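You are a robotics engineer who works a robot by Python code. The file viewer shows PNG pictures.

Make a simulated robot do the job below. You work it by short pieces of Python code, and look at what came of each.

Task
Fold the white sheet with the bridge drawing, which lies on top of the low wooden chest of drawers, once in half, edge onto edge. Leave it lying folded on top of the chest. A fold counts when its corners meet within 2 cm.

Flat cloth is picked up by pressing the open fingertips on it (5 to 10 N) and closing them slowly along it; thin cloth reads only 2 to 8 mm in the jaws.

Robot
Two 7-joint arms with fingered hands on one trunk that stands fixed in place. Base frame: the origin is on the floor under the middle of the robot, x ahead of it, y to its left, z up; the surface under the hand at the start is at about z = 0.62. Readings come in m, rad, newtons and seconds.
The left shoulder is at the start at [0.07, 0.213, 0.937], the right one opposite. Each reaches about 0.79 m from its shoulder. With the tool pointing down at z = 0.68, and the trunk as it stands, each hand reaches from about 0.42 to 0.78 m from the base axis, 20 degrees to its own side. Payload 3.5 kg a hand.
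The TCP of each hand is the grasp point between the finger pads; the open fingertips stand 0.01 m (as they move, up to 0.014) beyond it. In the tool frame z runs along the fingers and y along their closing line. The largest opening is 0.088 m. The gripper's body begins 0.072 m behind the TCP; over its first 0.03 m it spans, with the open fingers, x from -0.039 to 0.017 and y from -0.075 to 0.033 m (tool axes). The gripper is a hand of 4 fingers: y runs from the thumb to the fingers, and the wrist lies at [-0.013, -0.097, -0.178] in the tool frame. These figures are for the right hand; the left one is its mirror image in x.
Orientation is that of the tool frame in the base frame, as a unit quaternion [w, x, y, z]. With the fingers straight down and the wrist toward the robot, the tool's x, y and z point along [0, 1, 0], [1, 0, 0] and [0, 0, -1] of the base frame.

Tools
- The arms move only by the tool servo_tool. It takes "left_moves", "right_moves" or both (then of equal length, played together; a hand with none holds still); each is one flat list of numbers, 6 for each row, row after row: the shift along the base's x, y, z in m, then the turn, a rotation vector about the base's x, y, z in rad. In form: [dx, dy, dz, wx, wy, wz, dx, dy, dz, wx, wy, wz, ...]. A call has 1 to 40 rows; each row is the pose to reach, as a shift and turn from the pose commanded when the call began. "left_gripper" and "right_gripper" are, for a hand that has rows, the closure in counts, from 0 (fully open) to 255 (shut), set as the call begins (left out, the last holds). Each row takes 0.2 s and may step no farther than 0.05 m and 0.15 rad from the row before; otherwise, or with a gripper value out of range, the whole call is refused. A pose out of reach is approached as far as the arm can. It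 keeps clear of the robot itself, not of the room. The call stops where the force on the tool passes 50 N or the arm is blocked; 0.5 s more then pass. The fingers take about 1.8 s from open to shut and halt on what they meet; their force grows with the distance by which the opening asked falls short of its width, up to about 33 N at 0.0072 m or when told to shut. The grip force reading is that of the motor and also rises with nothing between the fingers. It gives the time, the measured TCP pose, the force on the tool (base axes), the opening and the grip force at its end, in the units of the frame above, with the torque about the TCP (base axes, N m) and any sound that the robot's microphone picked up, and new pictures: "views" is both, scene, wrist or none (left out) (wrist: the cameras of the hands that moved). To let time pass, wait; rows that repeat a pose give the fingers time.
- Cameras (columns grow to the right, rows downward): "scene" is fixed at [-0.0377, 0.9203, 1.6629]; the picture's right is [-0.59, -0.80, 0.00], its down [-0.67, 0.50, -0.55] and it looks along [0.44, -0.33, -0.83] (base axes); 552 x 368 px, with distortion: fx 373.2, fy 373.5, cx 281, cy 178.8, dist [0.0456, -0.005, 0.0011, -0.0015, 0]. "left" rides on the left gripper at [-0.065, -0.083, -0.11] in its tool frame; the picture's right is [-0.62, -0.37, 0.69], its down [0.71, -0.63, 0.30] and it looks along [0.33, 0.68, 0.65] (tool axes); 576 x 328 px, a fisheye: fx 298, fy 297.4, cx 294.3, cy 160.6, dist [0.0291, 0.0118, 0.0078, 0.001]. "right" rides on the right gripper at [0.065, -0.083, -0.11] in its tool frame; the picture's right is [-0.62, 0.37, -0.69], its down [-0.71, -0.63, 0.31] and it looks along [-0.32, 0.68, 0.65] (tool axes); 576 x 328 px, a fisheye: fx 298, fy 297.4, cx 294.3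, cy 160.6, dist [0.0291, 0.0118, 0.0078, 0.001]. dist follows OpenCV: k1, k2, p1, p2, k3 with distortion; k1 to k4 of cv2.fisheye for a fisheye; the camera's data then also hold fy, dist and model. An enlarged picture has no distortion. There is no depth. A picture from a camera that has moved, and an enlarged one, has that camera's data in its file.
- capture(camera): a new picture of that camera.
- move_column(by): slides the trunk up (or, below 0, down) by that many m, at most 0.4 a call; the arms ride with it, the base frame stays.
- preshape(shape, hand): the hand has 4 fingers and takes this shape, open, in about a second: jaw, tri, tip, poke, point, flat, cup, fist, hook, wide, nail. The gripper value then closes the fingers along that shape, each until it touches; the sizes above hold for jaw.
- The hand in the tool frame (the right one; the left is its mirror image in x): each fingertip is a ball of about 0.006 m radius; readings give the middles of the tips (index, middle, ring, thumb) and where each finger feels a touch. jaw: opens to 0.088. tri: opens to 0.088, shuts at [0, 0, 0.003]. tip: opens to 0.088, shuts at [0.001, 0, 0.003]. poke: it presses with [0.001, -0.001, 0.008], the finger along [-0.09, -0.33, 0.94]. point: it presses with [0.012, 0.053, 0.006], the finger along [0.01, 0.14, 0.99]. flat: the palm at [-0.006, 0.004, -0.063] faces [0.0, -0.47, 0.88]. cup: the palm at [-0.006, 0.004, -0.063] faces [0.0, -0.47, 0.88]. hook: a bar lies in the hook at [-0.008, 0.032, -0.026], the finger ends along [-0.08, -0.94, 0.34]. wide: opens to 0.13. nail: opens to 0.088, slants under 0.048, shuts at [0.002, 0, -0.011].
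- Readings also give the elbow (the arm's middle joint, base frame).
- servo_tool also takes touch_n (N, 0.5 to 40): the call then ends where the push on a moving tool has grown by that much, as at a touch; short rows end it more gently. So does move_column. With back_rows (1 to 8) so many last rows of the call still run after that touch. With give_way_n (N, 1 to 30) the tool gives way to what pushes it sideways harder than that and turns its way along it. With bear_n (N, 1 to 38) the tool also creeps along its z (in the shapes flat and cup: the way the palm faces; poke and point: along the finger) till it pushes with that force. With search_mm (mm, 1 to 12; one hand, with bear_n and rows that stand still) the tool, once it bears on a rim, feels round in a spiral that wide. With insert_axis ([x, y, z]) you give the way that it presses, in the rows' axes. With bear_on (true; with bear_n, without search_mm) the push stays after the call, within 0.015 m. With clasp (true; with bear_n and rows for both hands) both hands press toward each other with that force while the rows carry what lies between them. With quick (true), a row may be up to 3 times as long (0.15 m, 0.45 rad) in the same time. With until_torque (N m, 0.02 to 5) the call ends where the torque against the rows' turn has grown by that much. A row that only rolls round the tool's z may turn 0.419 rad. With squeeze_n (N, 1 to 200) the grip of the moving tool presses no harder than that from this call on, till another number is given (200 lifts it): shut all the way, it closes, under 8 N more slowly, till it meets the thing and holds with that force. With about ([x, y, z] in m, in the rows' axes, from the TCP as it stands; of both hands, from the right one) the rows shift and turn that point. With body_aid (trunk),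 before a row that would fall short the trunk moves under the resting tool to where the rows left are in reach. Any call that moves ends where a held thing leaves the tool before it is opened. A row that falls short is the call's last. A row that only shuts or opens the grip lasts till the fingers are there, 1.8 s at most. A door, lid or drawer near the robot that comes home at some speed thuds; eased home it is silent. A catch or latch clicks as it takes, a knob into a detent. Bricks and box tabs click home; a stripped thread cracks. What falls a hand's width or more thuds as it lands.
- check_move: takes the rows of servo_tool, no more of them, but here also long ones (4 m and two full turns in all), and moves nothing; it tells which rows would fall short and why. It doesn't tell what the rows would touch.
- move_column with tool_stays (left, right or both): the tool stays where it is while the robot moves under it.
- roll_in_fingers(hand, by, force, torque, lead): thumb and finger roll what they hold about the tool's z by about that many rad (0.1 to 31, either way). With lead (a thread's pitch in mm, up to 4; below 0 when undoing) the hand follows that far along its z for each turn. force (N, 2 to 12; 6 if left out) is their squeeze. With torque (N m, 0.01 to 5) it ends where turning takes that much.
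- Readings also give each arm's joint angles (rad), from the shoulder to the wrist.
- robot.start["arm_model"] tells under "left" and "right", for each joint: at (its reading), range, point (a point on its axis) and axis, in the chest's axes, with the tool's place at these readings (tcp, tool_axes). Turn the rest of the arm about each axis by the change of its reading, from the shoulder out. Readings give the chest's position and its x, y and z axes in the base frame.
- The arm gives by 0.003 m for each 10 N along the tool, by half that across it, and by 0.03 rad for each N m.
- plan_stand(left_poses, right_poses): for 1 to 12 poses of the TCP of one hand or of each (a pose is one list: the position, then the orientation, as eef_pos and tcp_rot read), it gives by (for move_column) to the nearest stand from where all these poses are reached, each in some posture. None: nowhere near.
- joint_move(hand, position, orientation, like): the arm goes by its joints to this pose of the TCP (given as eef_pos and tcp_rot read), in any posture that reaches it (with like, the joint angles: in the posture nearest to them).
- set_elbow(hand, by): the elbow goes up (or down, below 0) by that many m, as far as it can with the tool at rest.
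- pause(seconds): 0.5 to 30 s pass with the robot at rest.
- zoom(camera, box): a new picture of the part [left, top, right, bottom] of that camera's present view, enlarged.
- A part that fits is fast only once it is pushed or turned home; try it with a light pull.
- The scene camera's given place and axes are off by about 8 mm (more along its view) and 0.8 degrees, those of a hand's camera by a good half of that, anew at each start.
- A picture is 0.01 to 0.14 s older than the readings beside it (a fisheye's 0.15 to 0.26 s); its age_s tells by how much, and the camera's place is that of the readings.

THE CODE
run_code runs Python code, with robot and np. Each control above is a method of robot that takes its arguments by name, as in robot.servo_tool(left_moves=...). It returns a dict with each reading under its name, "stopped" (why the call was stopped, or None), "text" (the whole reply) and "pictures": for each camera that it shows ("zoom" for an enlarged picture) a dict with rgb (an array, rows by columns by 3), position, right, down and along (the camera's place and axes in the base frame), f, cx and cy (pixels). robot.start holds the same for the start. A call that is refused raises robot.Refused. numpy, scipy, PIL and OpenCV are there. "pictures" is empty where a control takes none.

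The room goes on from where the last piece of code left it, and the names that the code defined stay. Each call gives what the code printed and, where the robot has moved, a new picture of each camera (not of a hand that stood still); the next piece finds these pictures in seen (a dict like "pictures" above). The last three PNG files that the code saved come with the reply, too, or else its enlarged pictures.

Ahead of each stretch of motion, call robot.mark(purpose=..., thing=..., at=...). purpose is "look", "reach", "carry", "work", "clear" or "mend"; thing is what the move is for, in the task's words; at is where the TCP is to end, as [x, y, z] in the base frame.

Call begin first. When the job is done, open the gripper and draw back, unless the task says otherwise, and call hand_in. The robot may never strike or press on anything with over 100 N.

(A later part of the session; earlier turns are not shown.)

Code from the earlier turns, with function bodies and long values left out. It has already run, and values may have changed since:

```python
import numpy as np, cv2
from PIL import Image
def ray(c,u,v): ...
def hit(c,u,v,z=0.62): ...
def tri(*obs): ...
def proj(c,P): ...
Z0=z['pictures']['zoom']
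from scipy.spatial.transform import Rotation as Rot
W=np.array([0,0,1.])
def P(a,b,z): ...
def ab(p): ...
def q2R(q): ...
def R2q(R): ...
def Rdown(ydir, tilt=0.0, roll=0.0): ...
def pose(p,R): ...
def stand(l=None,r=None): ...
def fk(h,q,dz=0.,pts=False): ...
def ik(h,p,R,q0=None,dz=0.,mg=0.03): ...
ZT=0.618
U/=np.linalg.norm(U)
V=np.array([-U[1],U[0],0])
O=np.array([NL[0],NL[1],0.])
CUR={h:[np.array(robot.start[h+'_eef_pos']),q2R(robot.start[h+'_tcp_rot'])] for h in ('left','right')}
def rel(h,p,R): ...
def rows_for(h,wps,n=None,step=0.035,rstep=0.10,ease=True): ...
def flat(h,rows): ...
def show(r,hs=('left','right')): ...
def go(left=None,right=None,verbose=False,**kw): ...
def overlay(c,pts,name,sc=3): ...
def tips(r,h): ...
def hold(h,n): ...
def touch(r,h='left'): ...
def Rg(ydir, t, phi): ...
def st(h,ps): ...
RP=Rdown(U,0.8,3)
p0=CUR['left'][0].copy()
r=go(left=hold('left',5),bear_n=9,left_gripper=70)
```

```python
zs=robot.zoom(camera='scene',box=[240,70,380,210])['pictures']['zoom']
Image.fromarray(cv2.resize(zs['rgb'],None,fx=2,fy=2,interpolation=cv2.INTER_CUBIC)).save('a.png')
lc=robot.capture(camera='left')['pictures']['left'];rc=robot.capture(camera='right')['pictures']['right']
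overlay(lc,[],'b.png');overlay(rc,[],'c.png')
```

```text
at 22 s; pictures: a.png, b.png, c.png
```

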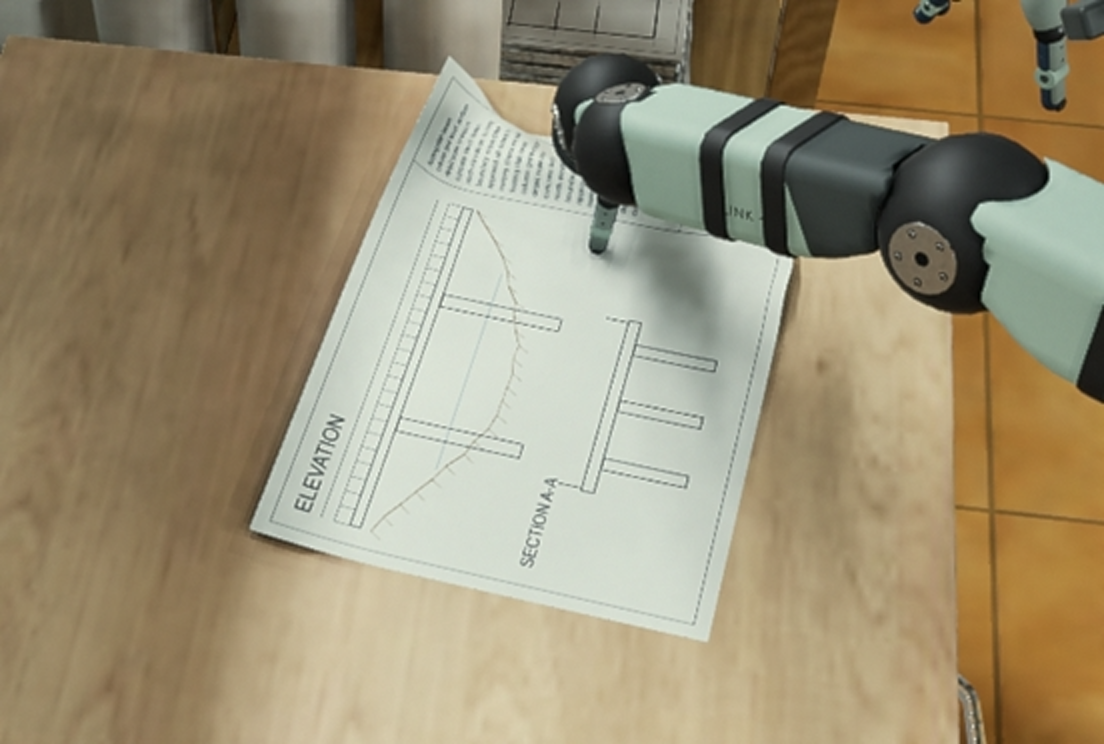

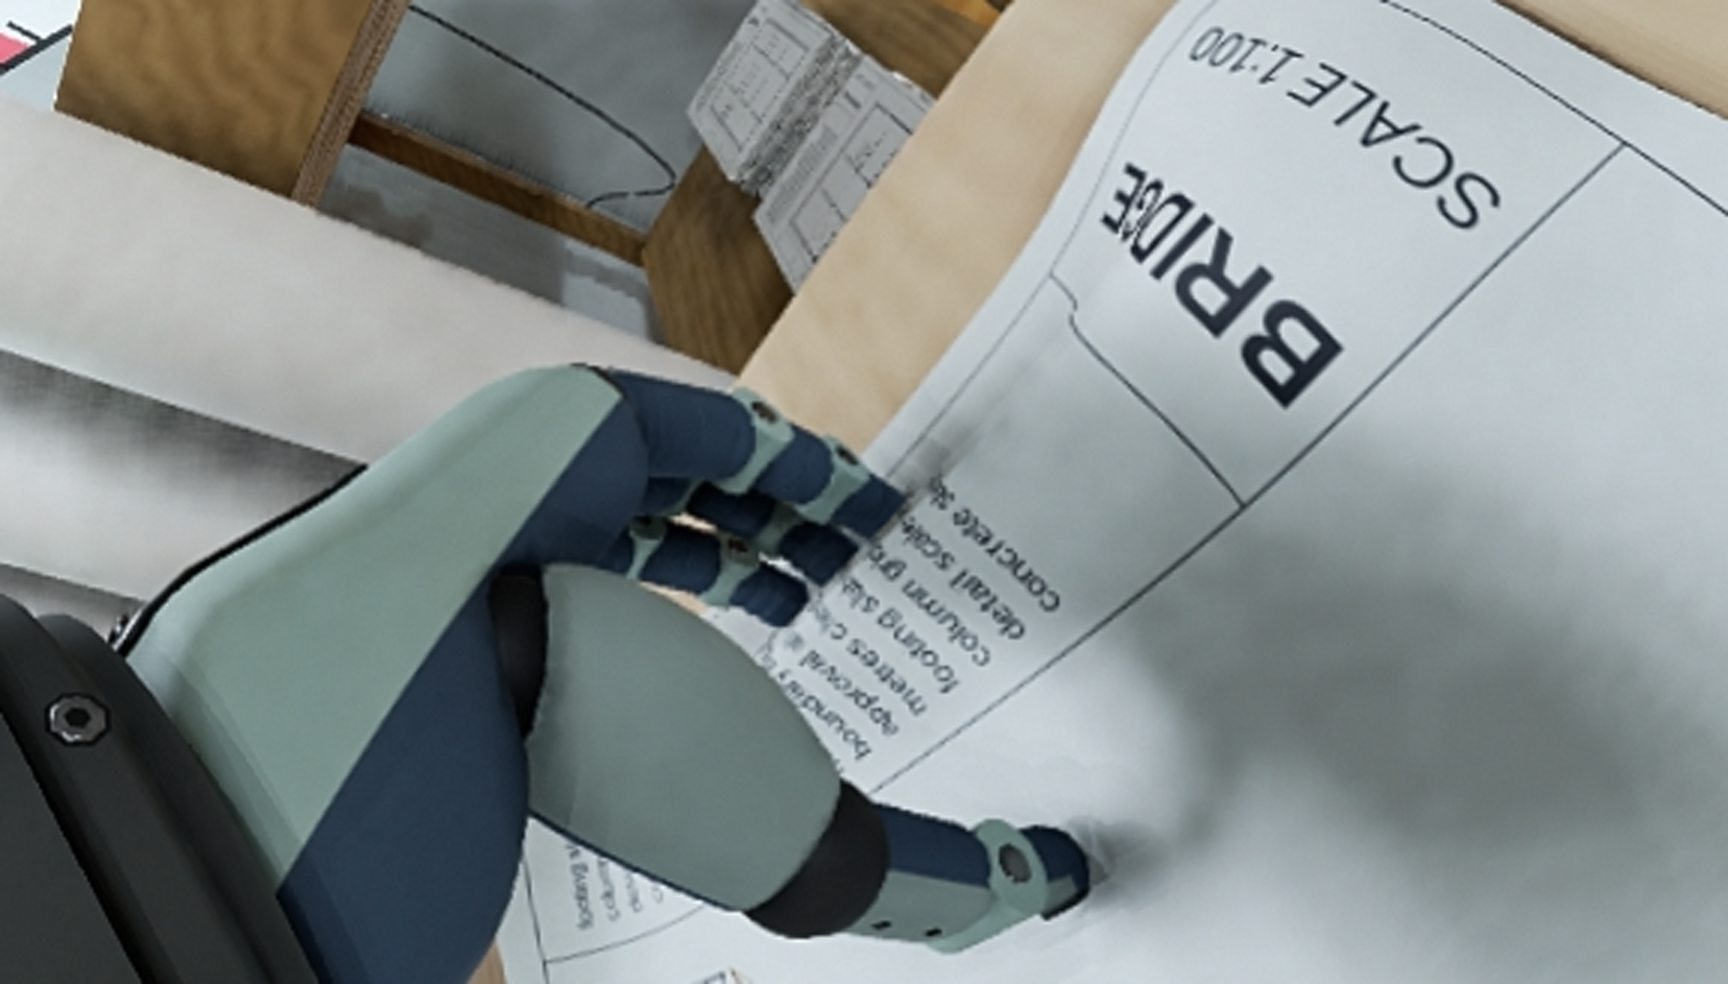

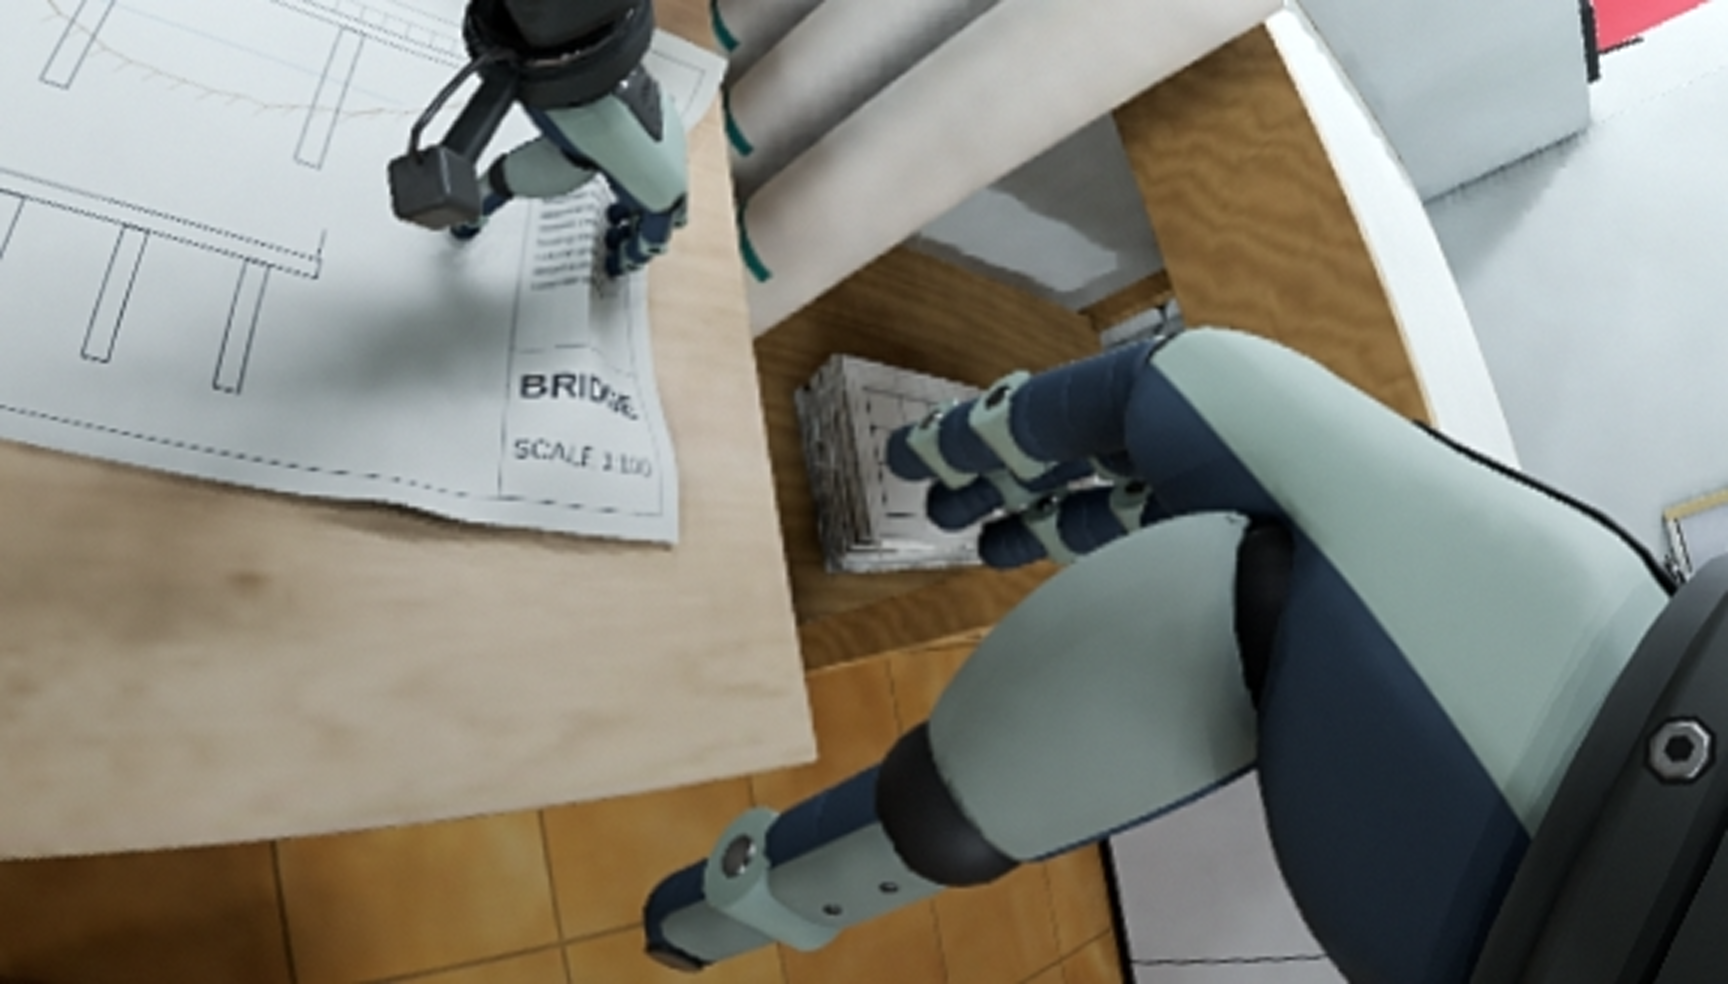

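```python
robot.mark(purpose='mend',thing='white sheet with the bridge drawing',at=[float(x) for x in CUR['left'][0]])
CUR['left'][1]=RP
r=go(left=hold('left',5),left_gripper=8,bear_n=3);touch(r);print(r['left_wrist_torque'])
print([ab(t) for t in tips(r,'left')])
zs=robot.zoom(camera='scene',box=[240,70,380,210])['pictures']['zoom']
Image.fromarray(cv2.resize(zs['rgb'],None,fx=2,fy=2,interpolation=cv2.INTER_CUBIC)).save('a.png')
lc=robot.capture(camera='left')['pictures']['left'];rc=robot.capture(camera='right')['pictures']['right']
overlay(lc,[],'b.png');overlay(rc,[],'c.png')
```

```text
t 23.9 stopped: None
left ab [0.37   0.1475 0.6289] F [-0.8, -0.1, 3.0] w 0.0831 g 0.0 q [1.606, 0.138, -0.15, 0.527, -0.681, -0.449, -0.389]
['left_fingertips: [[-0.0048, 0.0486, 0.0021], [0.0091, 0.049, 0.0033], [0.0228, 0.049, -0.0008], [-0.0001, -0.0491, 0.002]]']
[0.02, 0.08, 0.03]
[array([0.4187, 0.143 , 0.6272]), array([0.419 , 0.1569, 0.6268]), array([0.4189, 0.1704, 0.6316]), array([0.321 , 0.1473, 0.6262])]
at 24 s; pictures: scene, left, a.png, b.png, c.png
```

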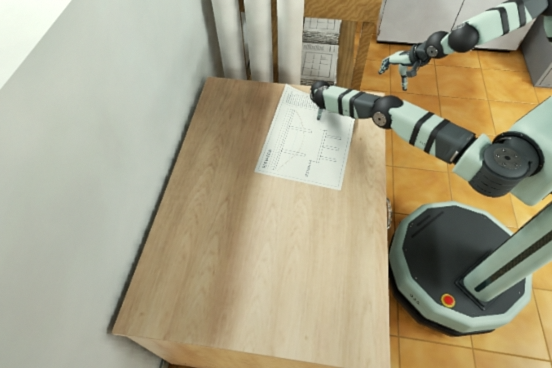

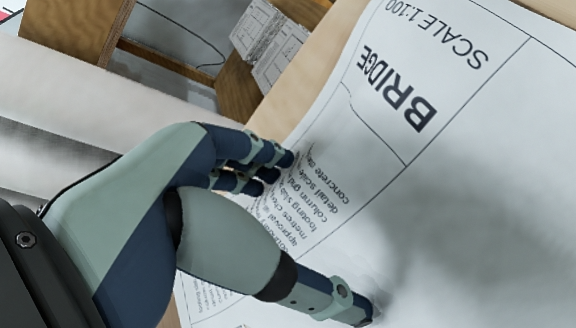

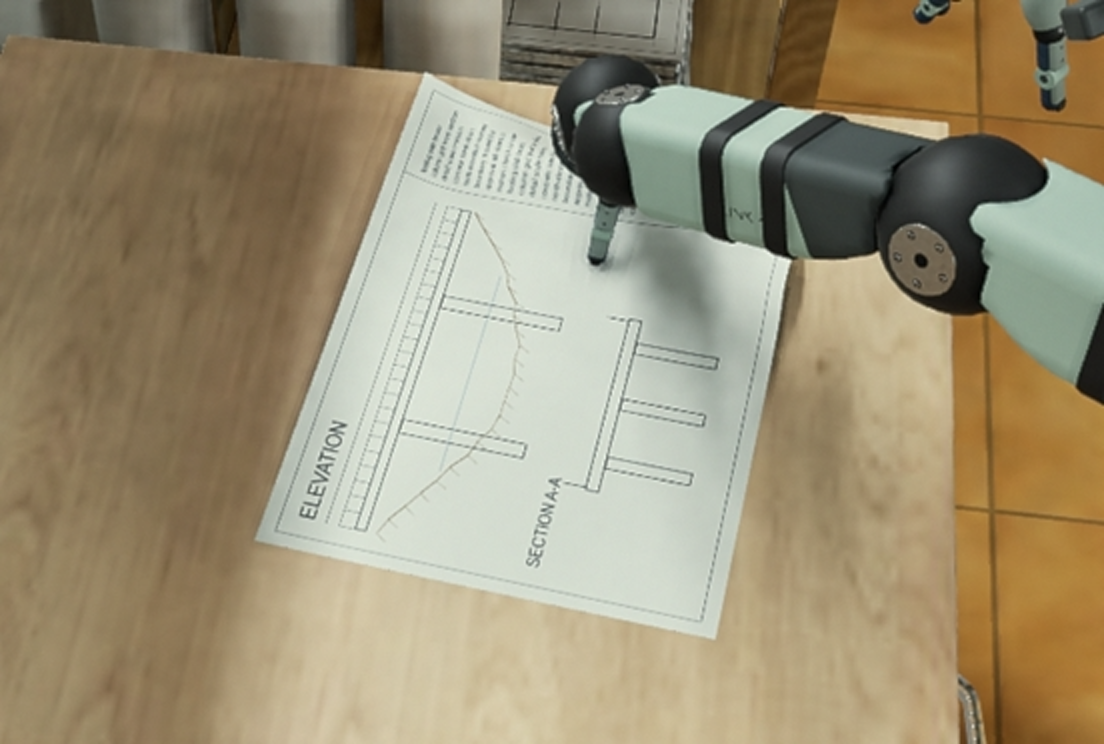

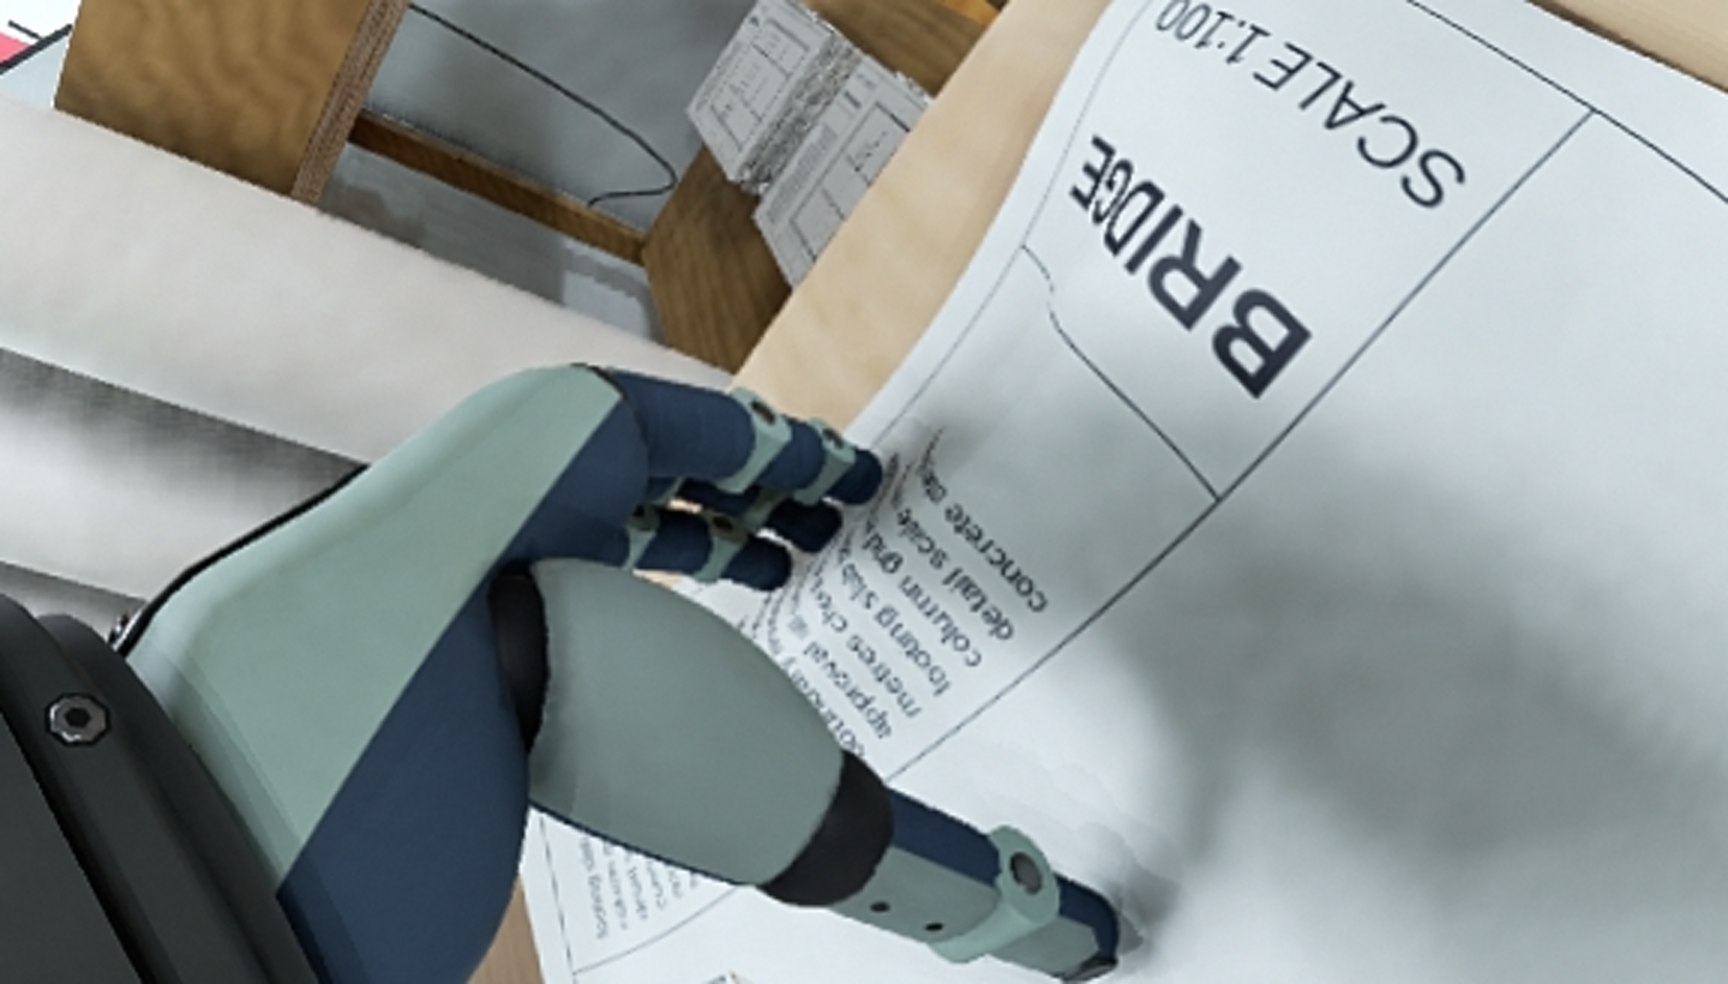

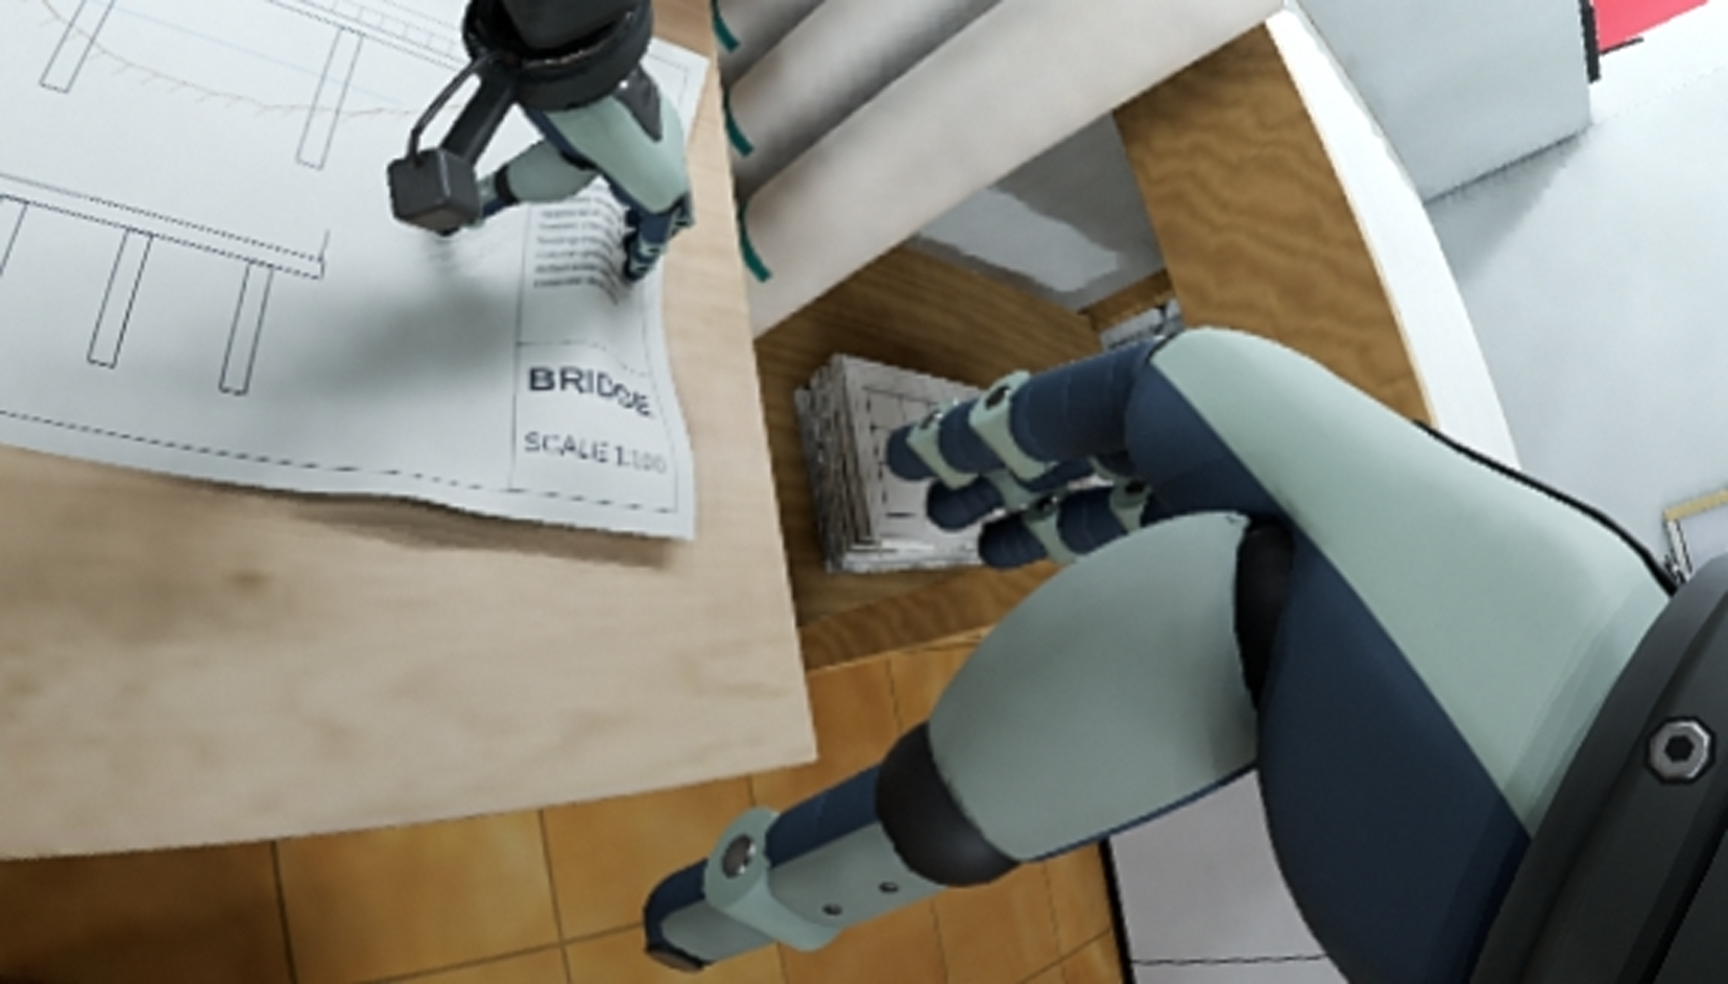

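```python
robot.mark(purpose='reach',thing='middle of the white sheet with the bridge drawing',at=[float(x) for x in P(0.27,0.16,0.629)])
RS=Rdown(U,0.8,3)
rows=rows_for('left',[(P(0.368,0.148,0.652),RS),(P(0.32,0.154,0.668),RS),(P(0.27,0.16,0.655),RS)],n=8)
r=go(left=rows)
def look(box=[240,70,380,210],cams=('left','right')):
    global zs,lc,rc
    zs=robot.zoom(camera='scene',box=box)['pictures']['zoom']
    Image.fromarray(cv2.resize(zs['rgb'],None,fx=2,fy=2,interpolation=cv2.INTER_CUBIC)).save('a.png')
    if 'left' in cams: lc=robot.capture(camera='left')['pictures']['left'];overlay(lc,[],'b.png')
    if 'right' in cams: rc=robot.capture(camera='right')['pictures']['right'];overlay(rc,[],'c.png')
look()
```

```text
t 26.5 stopped: None
left ab [0.2704 0.1609 0.6544] F [-0.4, -0.9, 0.4] w 0.0793 g 0.0 q [1.892, 0.195, -0.391, 1.075, -0.853, -0.211, -0.572]
at 27 s; pictures: scene, left, a.png, b.png, c.png
```

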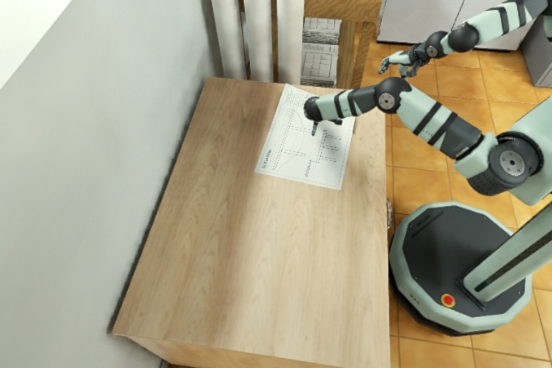

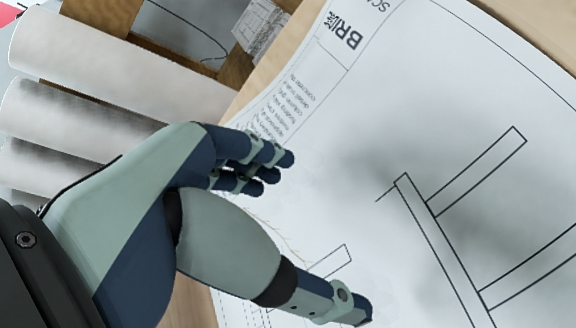

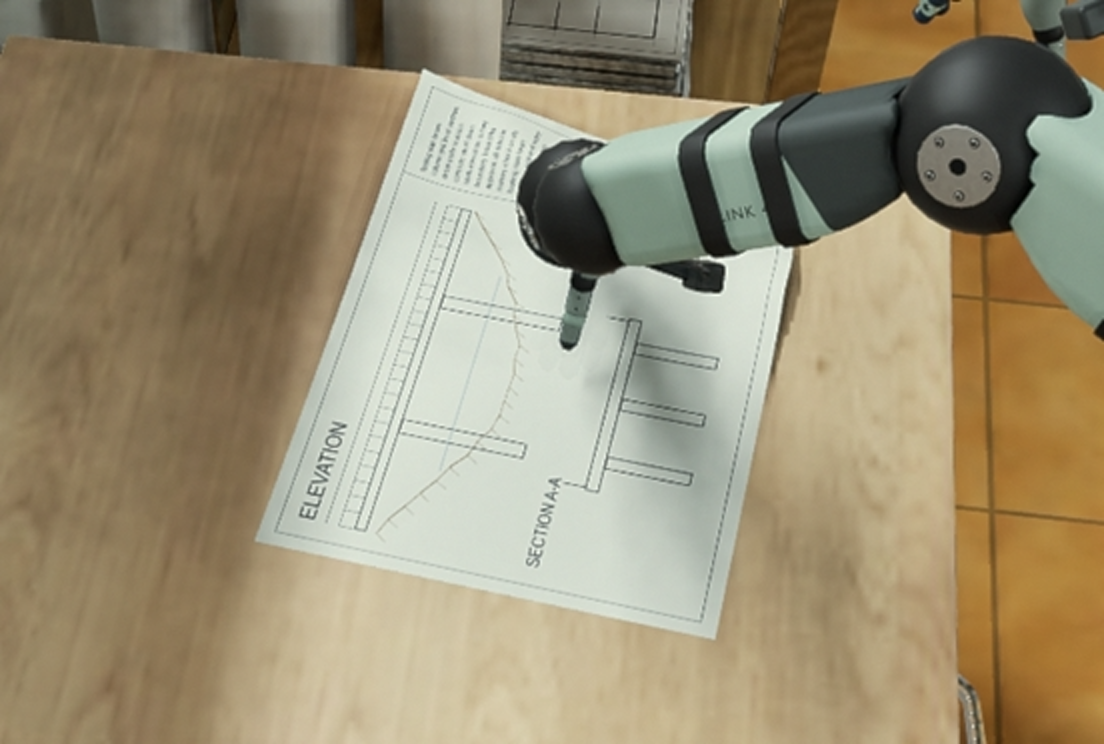

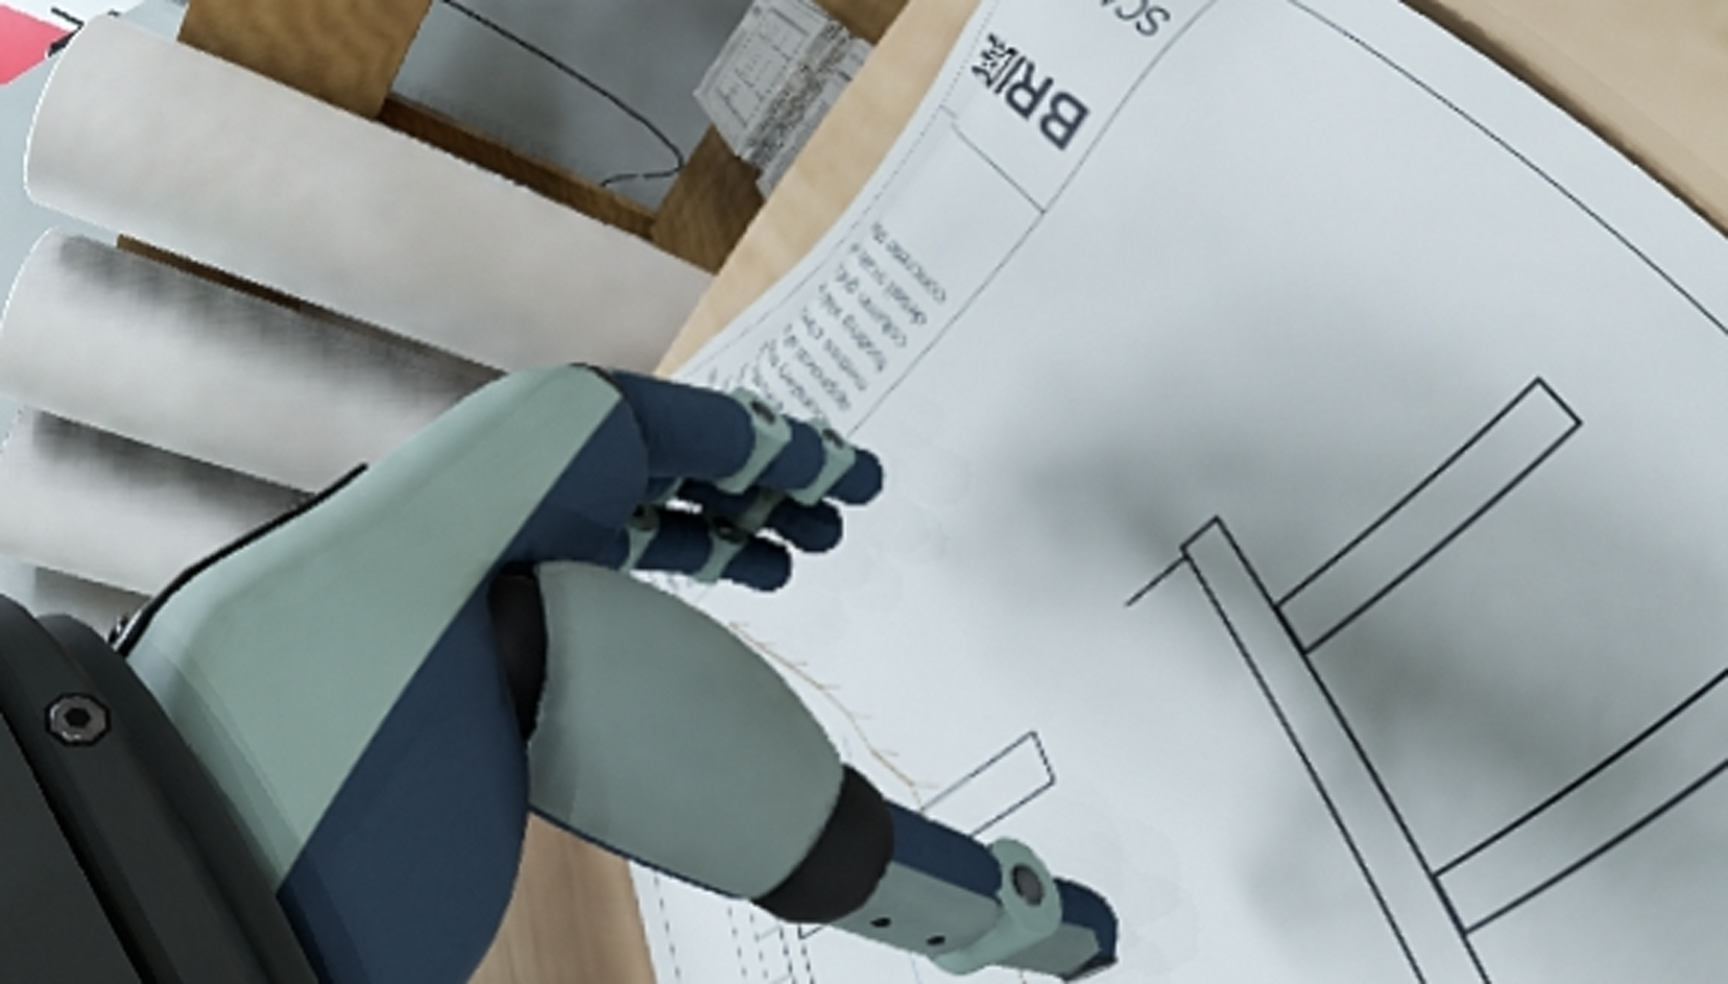

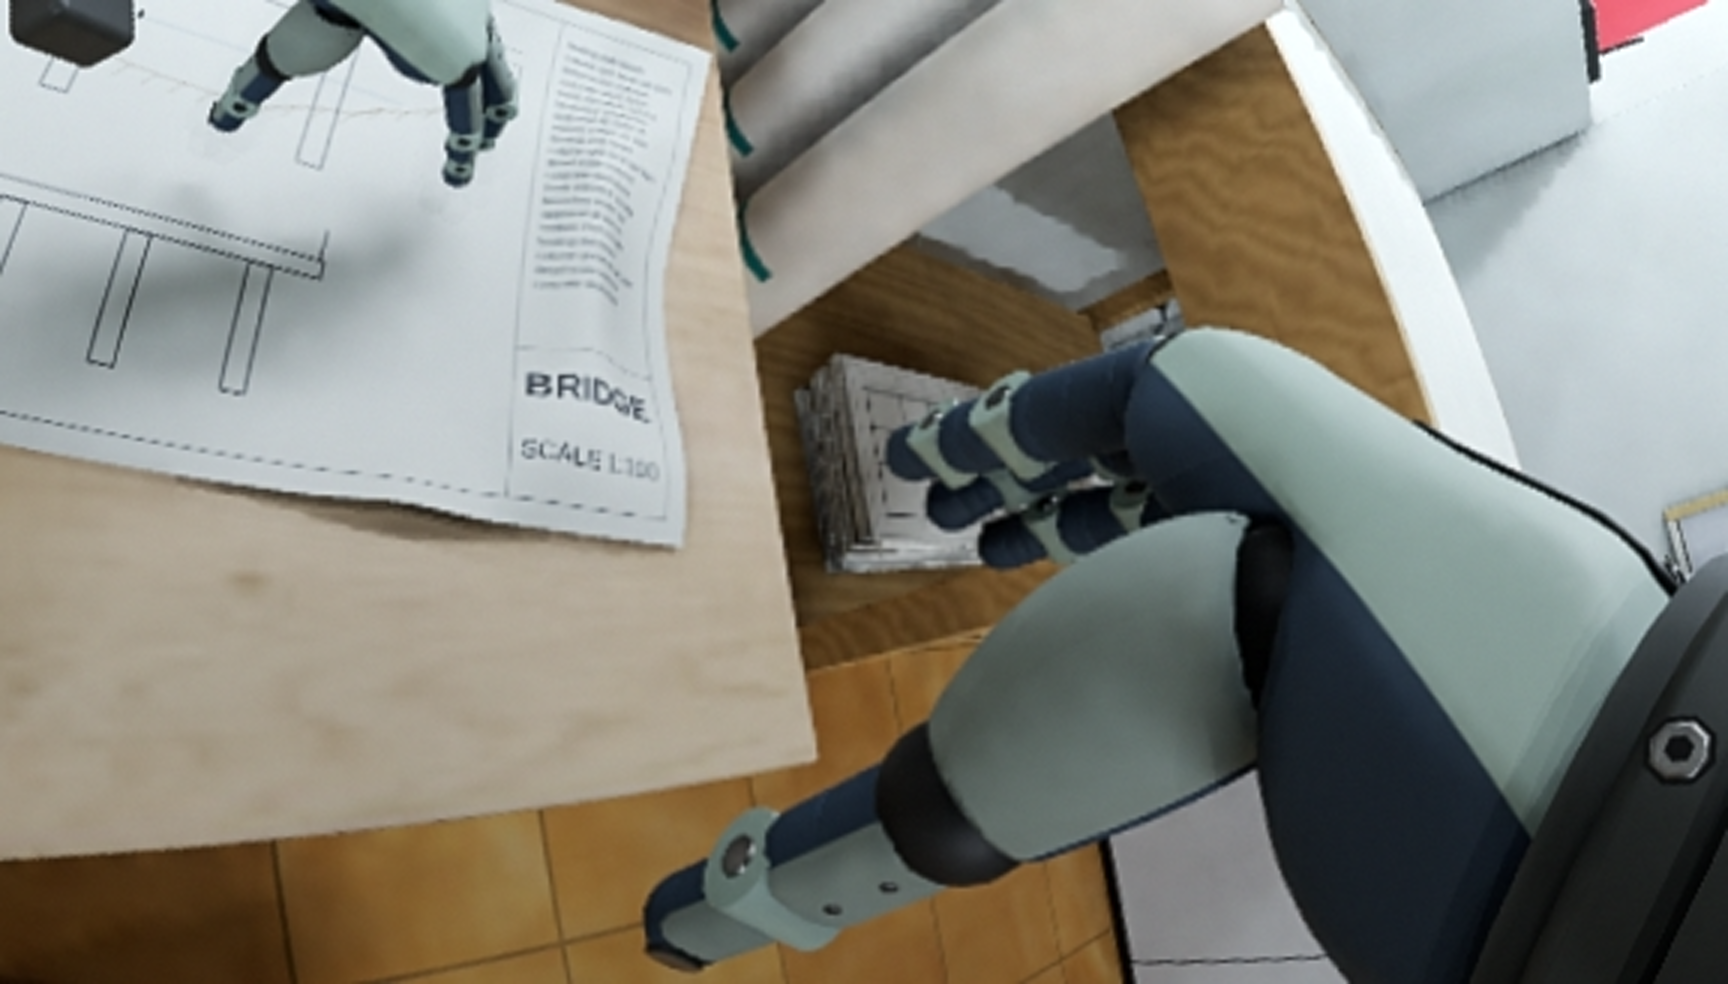

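```python
z1=robot.zoom(camera='right',box=[140,0,260,120])['pictures']['zoom']
z2=robot.zoom(camera='right',box=[130,80,250,200])['pictures']['zoom']
z3=robot.zoom(camera='left',box=[210,0,370,160])['pictures']['zoom']
for z_,n in ((z1,'a'),(z2,'b'),(z3,'c')): overlay(z_,[],n+'.png',2)
```

```text
at 27 s; pictures: a.png, b.png, c.png
```

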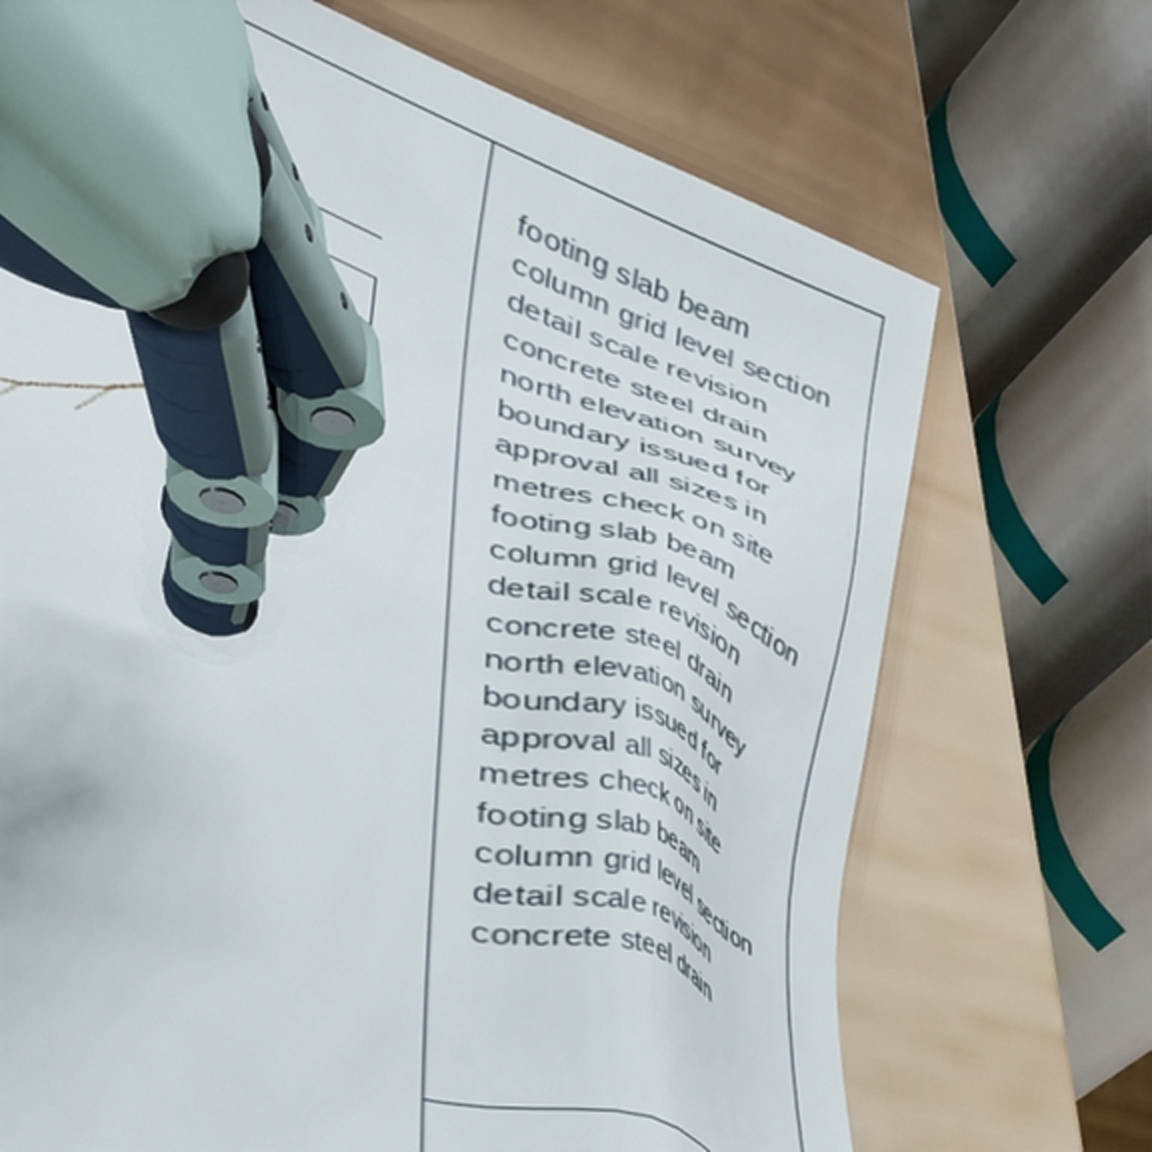

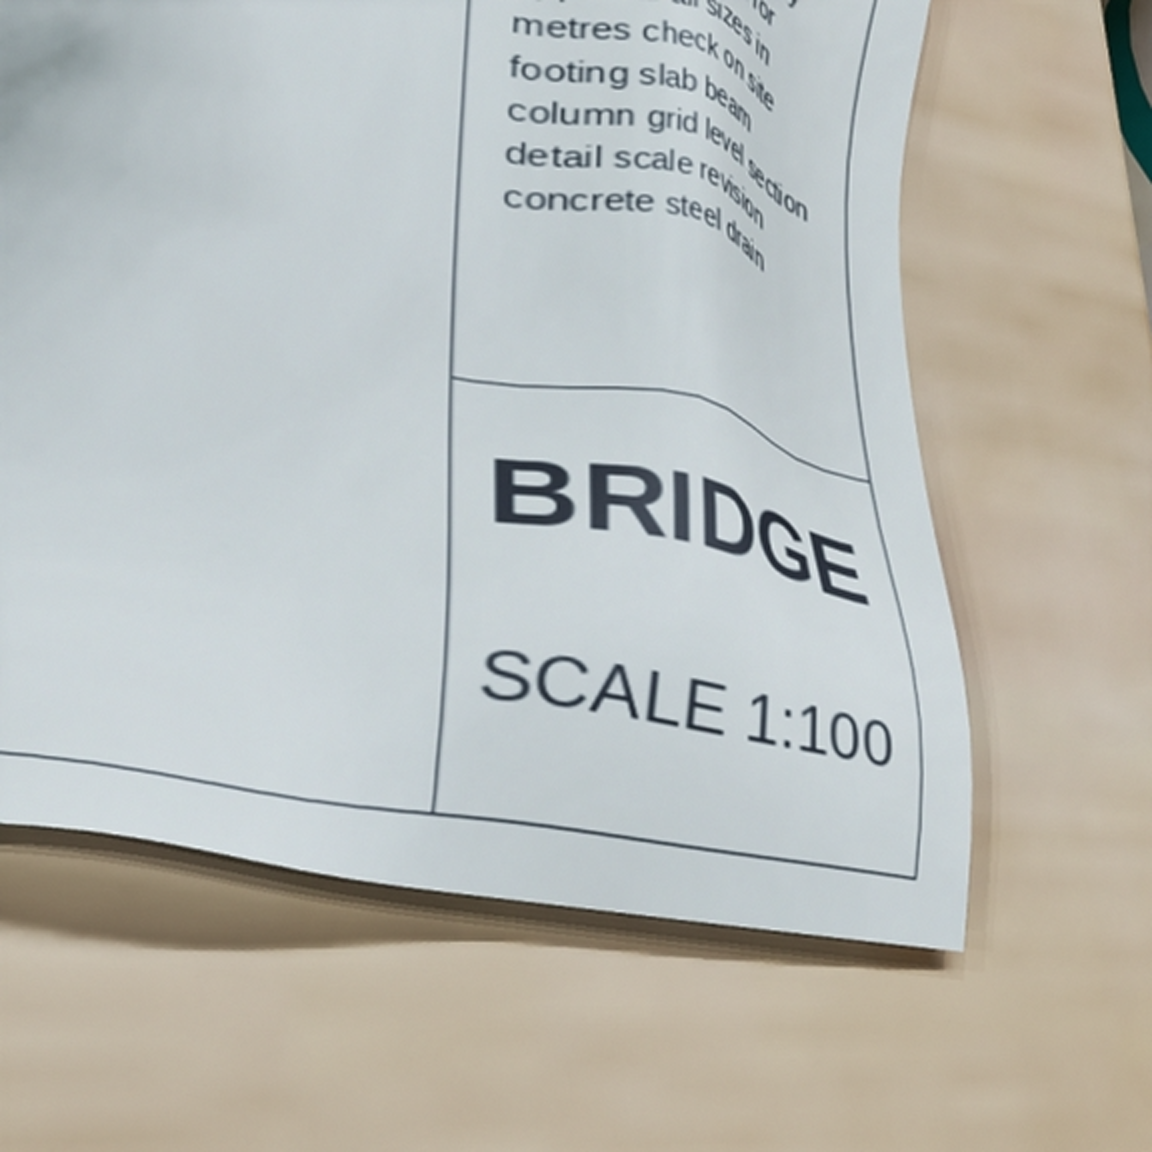

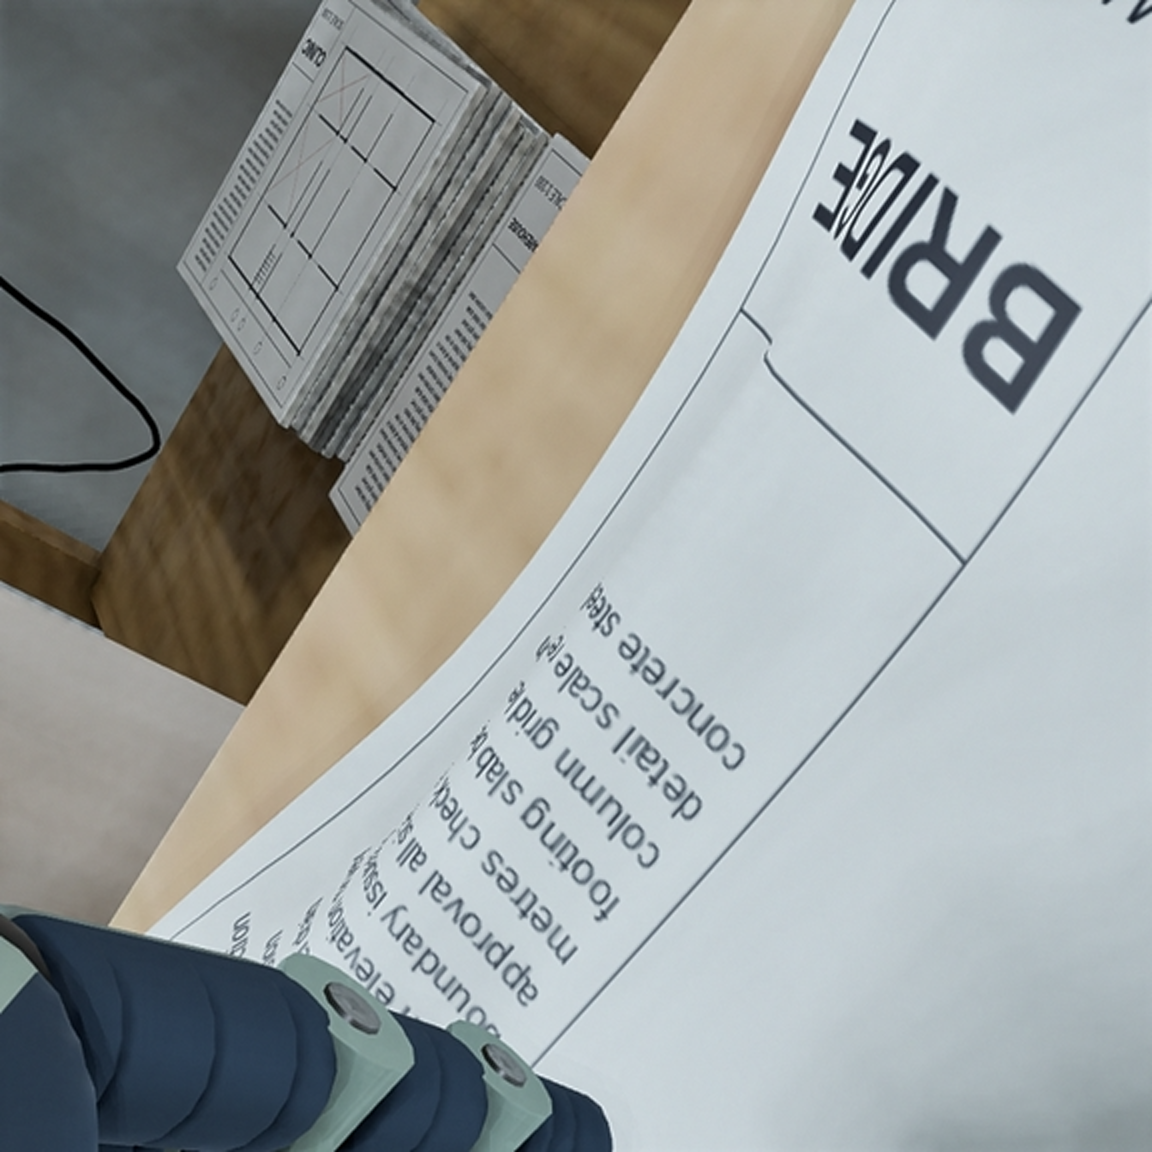

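```python
def T2(*o):
    p,e=tri(*[(c,(u+0.5)/2-0.5,(v+0.5)/2-0.5) for c,u,v in o]);return ab(p),e
print('title line inner',T2((z2,451,378),(z3,966,564)))
print('title line outer',T2((z2,870,482),(z3,741,312)))
print('title line ridge',T2((z2,680,393),(z3,767,362)))
print('B',T2((z2,494,459),(z3,1014,414)),T2((z2,493,522),(z3,1082,305)))
print('E',T2((z2,868,604),(z3,856,120)))
print('c of concrete',T2((z2,504,199),(z3,742,760)))
print('far R corner',T2((z1,940,288),(zs,422,69)))
print('far R frame',T2((z1,885,317),(zs,431,86)))
print('far title',T2((z1,493,143),(zs,405,172)))
for n,(u,v) in dict(FL=(256,541),NL=(716,639)).items(): print(n,ab(hit(zs,u/2,v/2,ZT)))
print('scene offset at start',ab(hit(Z0,117,286,ZT)),ab(hit(Z0,341,311,ZT)))
print('NR',ab(hit(z2,964/2,951/2,0.622)),ab(hit(z2,964/2,951/2,0.63)))
```

```text
title line inner (array([0.3525, 0.0936, 0.6218]), [0.0006, 0.0006])
title line outer (array([0.4243, 0.0877, 0.6197]), [0.0006, 0.0006])
title line ridge (array([0.3811, 0.0897, 0.638 ]), [0.0014, 0.0014])
B (array([0.3561, 0.0791, 0.626 ]), [0.0006, 0.0006]) (array([0.3537, 0.0675, 0.6292]), [0.0008, 0.0008])
E (array([0.4169, 0.0622, 0.6259]), [0.0007, 0.0007])
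c of concrete (array([0.3632, 0.1261, 0.6219]), [0.0004, 0.0004])
far R corner (array([0.4652, 0.2916, 0.6452]), [0.0029, 0.0029])
far R frame (array([0.4544, 0.2835, 0.639 ]), [0.0027, 0.0027])
far title (array([0.376 , 0.293 , 0.6276]), [0.0031, 0.0031])
FL [0.0443 0.3445 0.618 ]
NL [0.0092 0.0504 0.618 ]
scene offset at start [-0.0042  0.2975  0.618 ] [-0.0039  0.0006  0.618 ]
NR [0.4285 0.0032 0.622 ] [0.4231 0.0012 0.63  ]
at 27 s; pictures: none, as the robot has not moved
```

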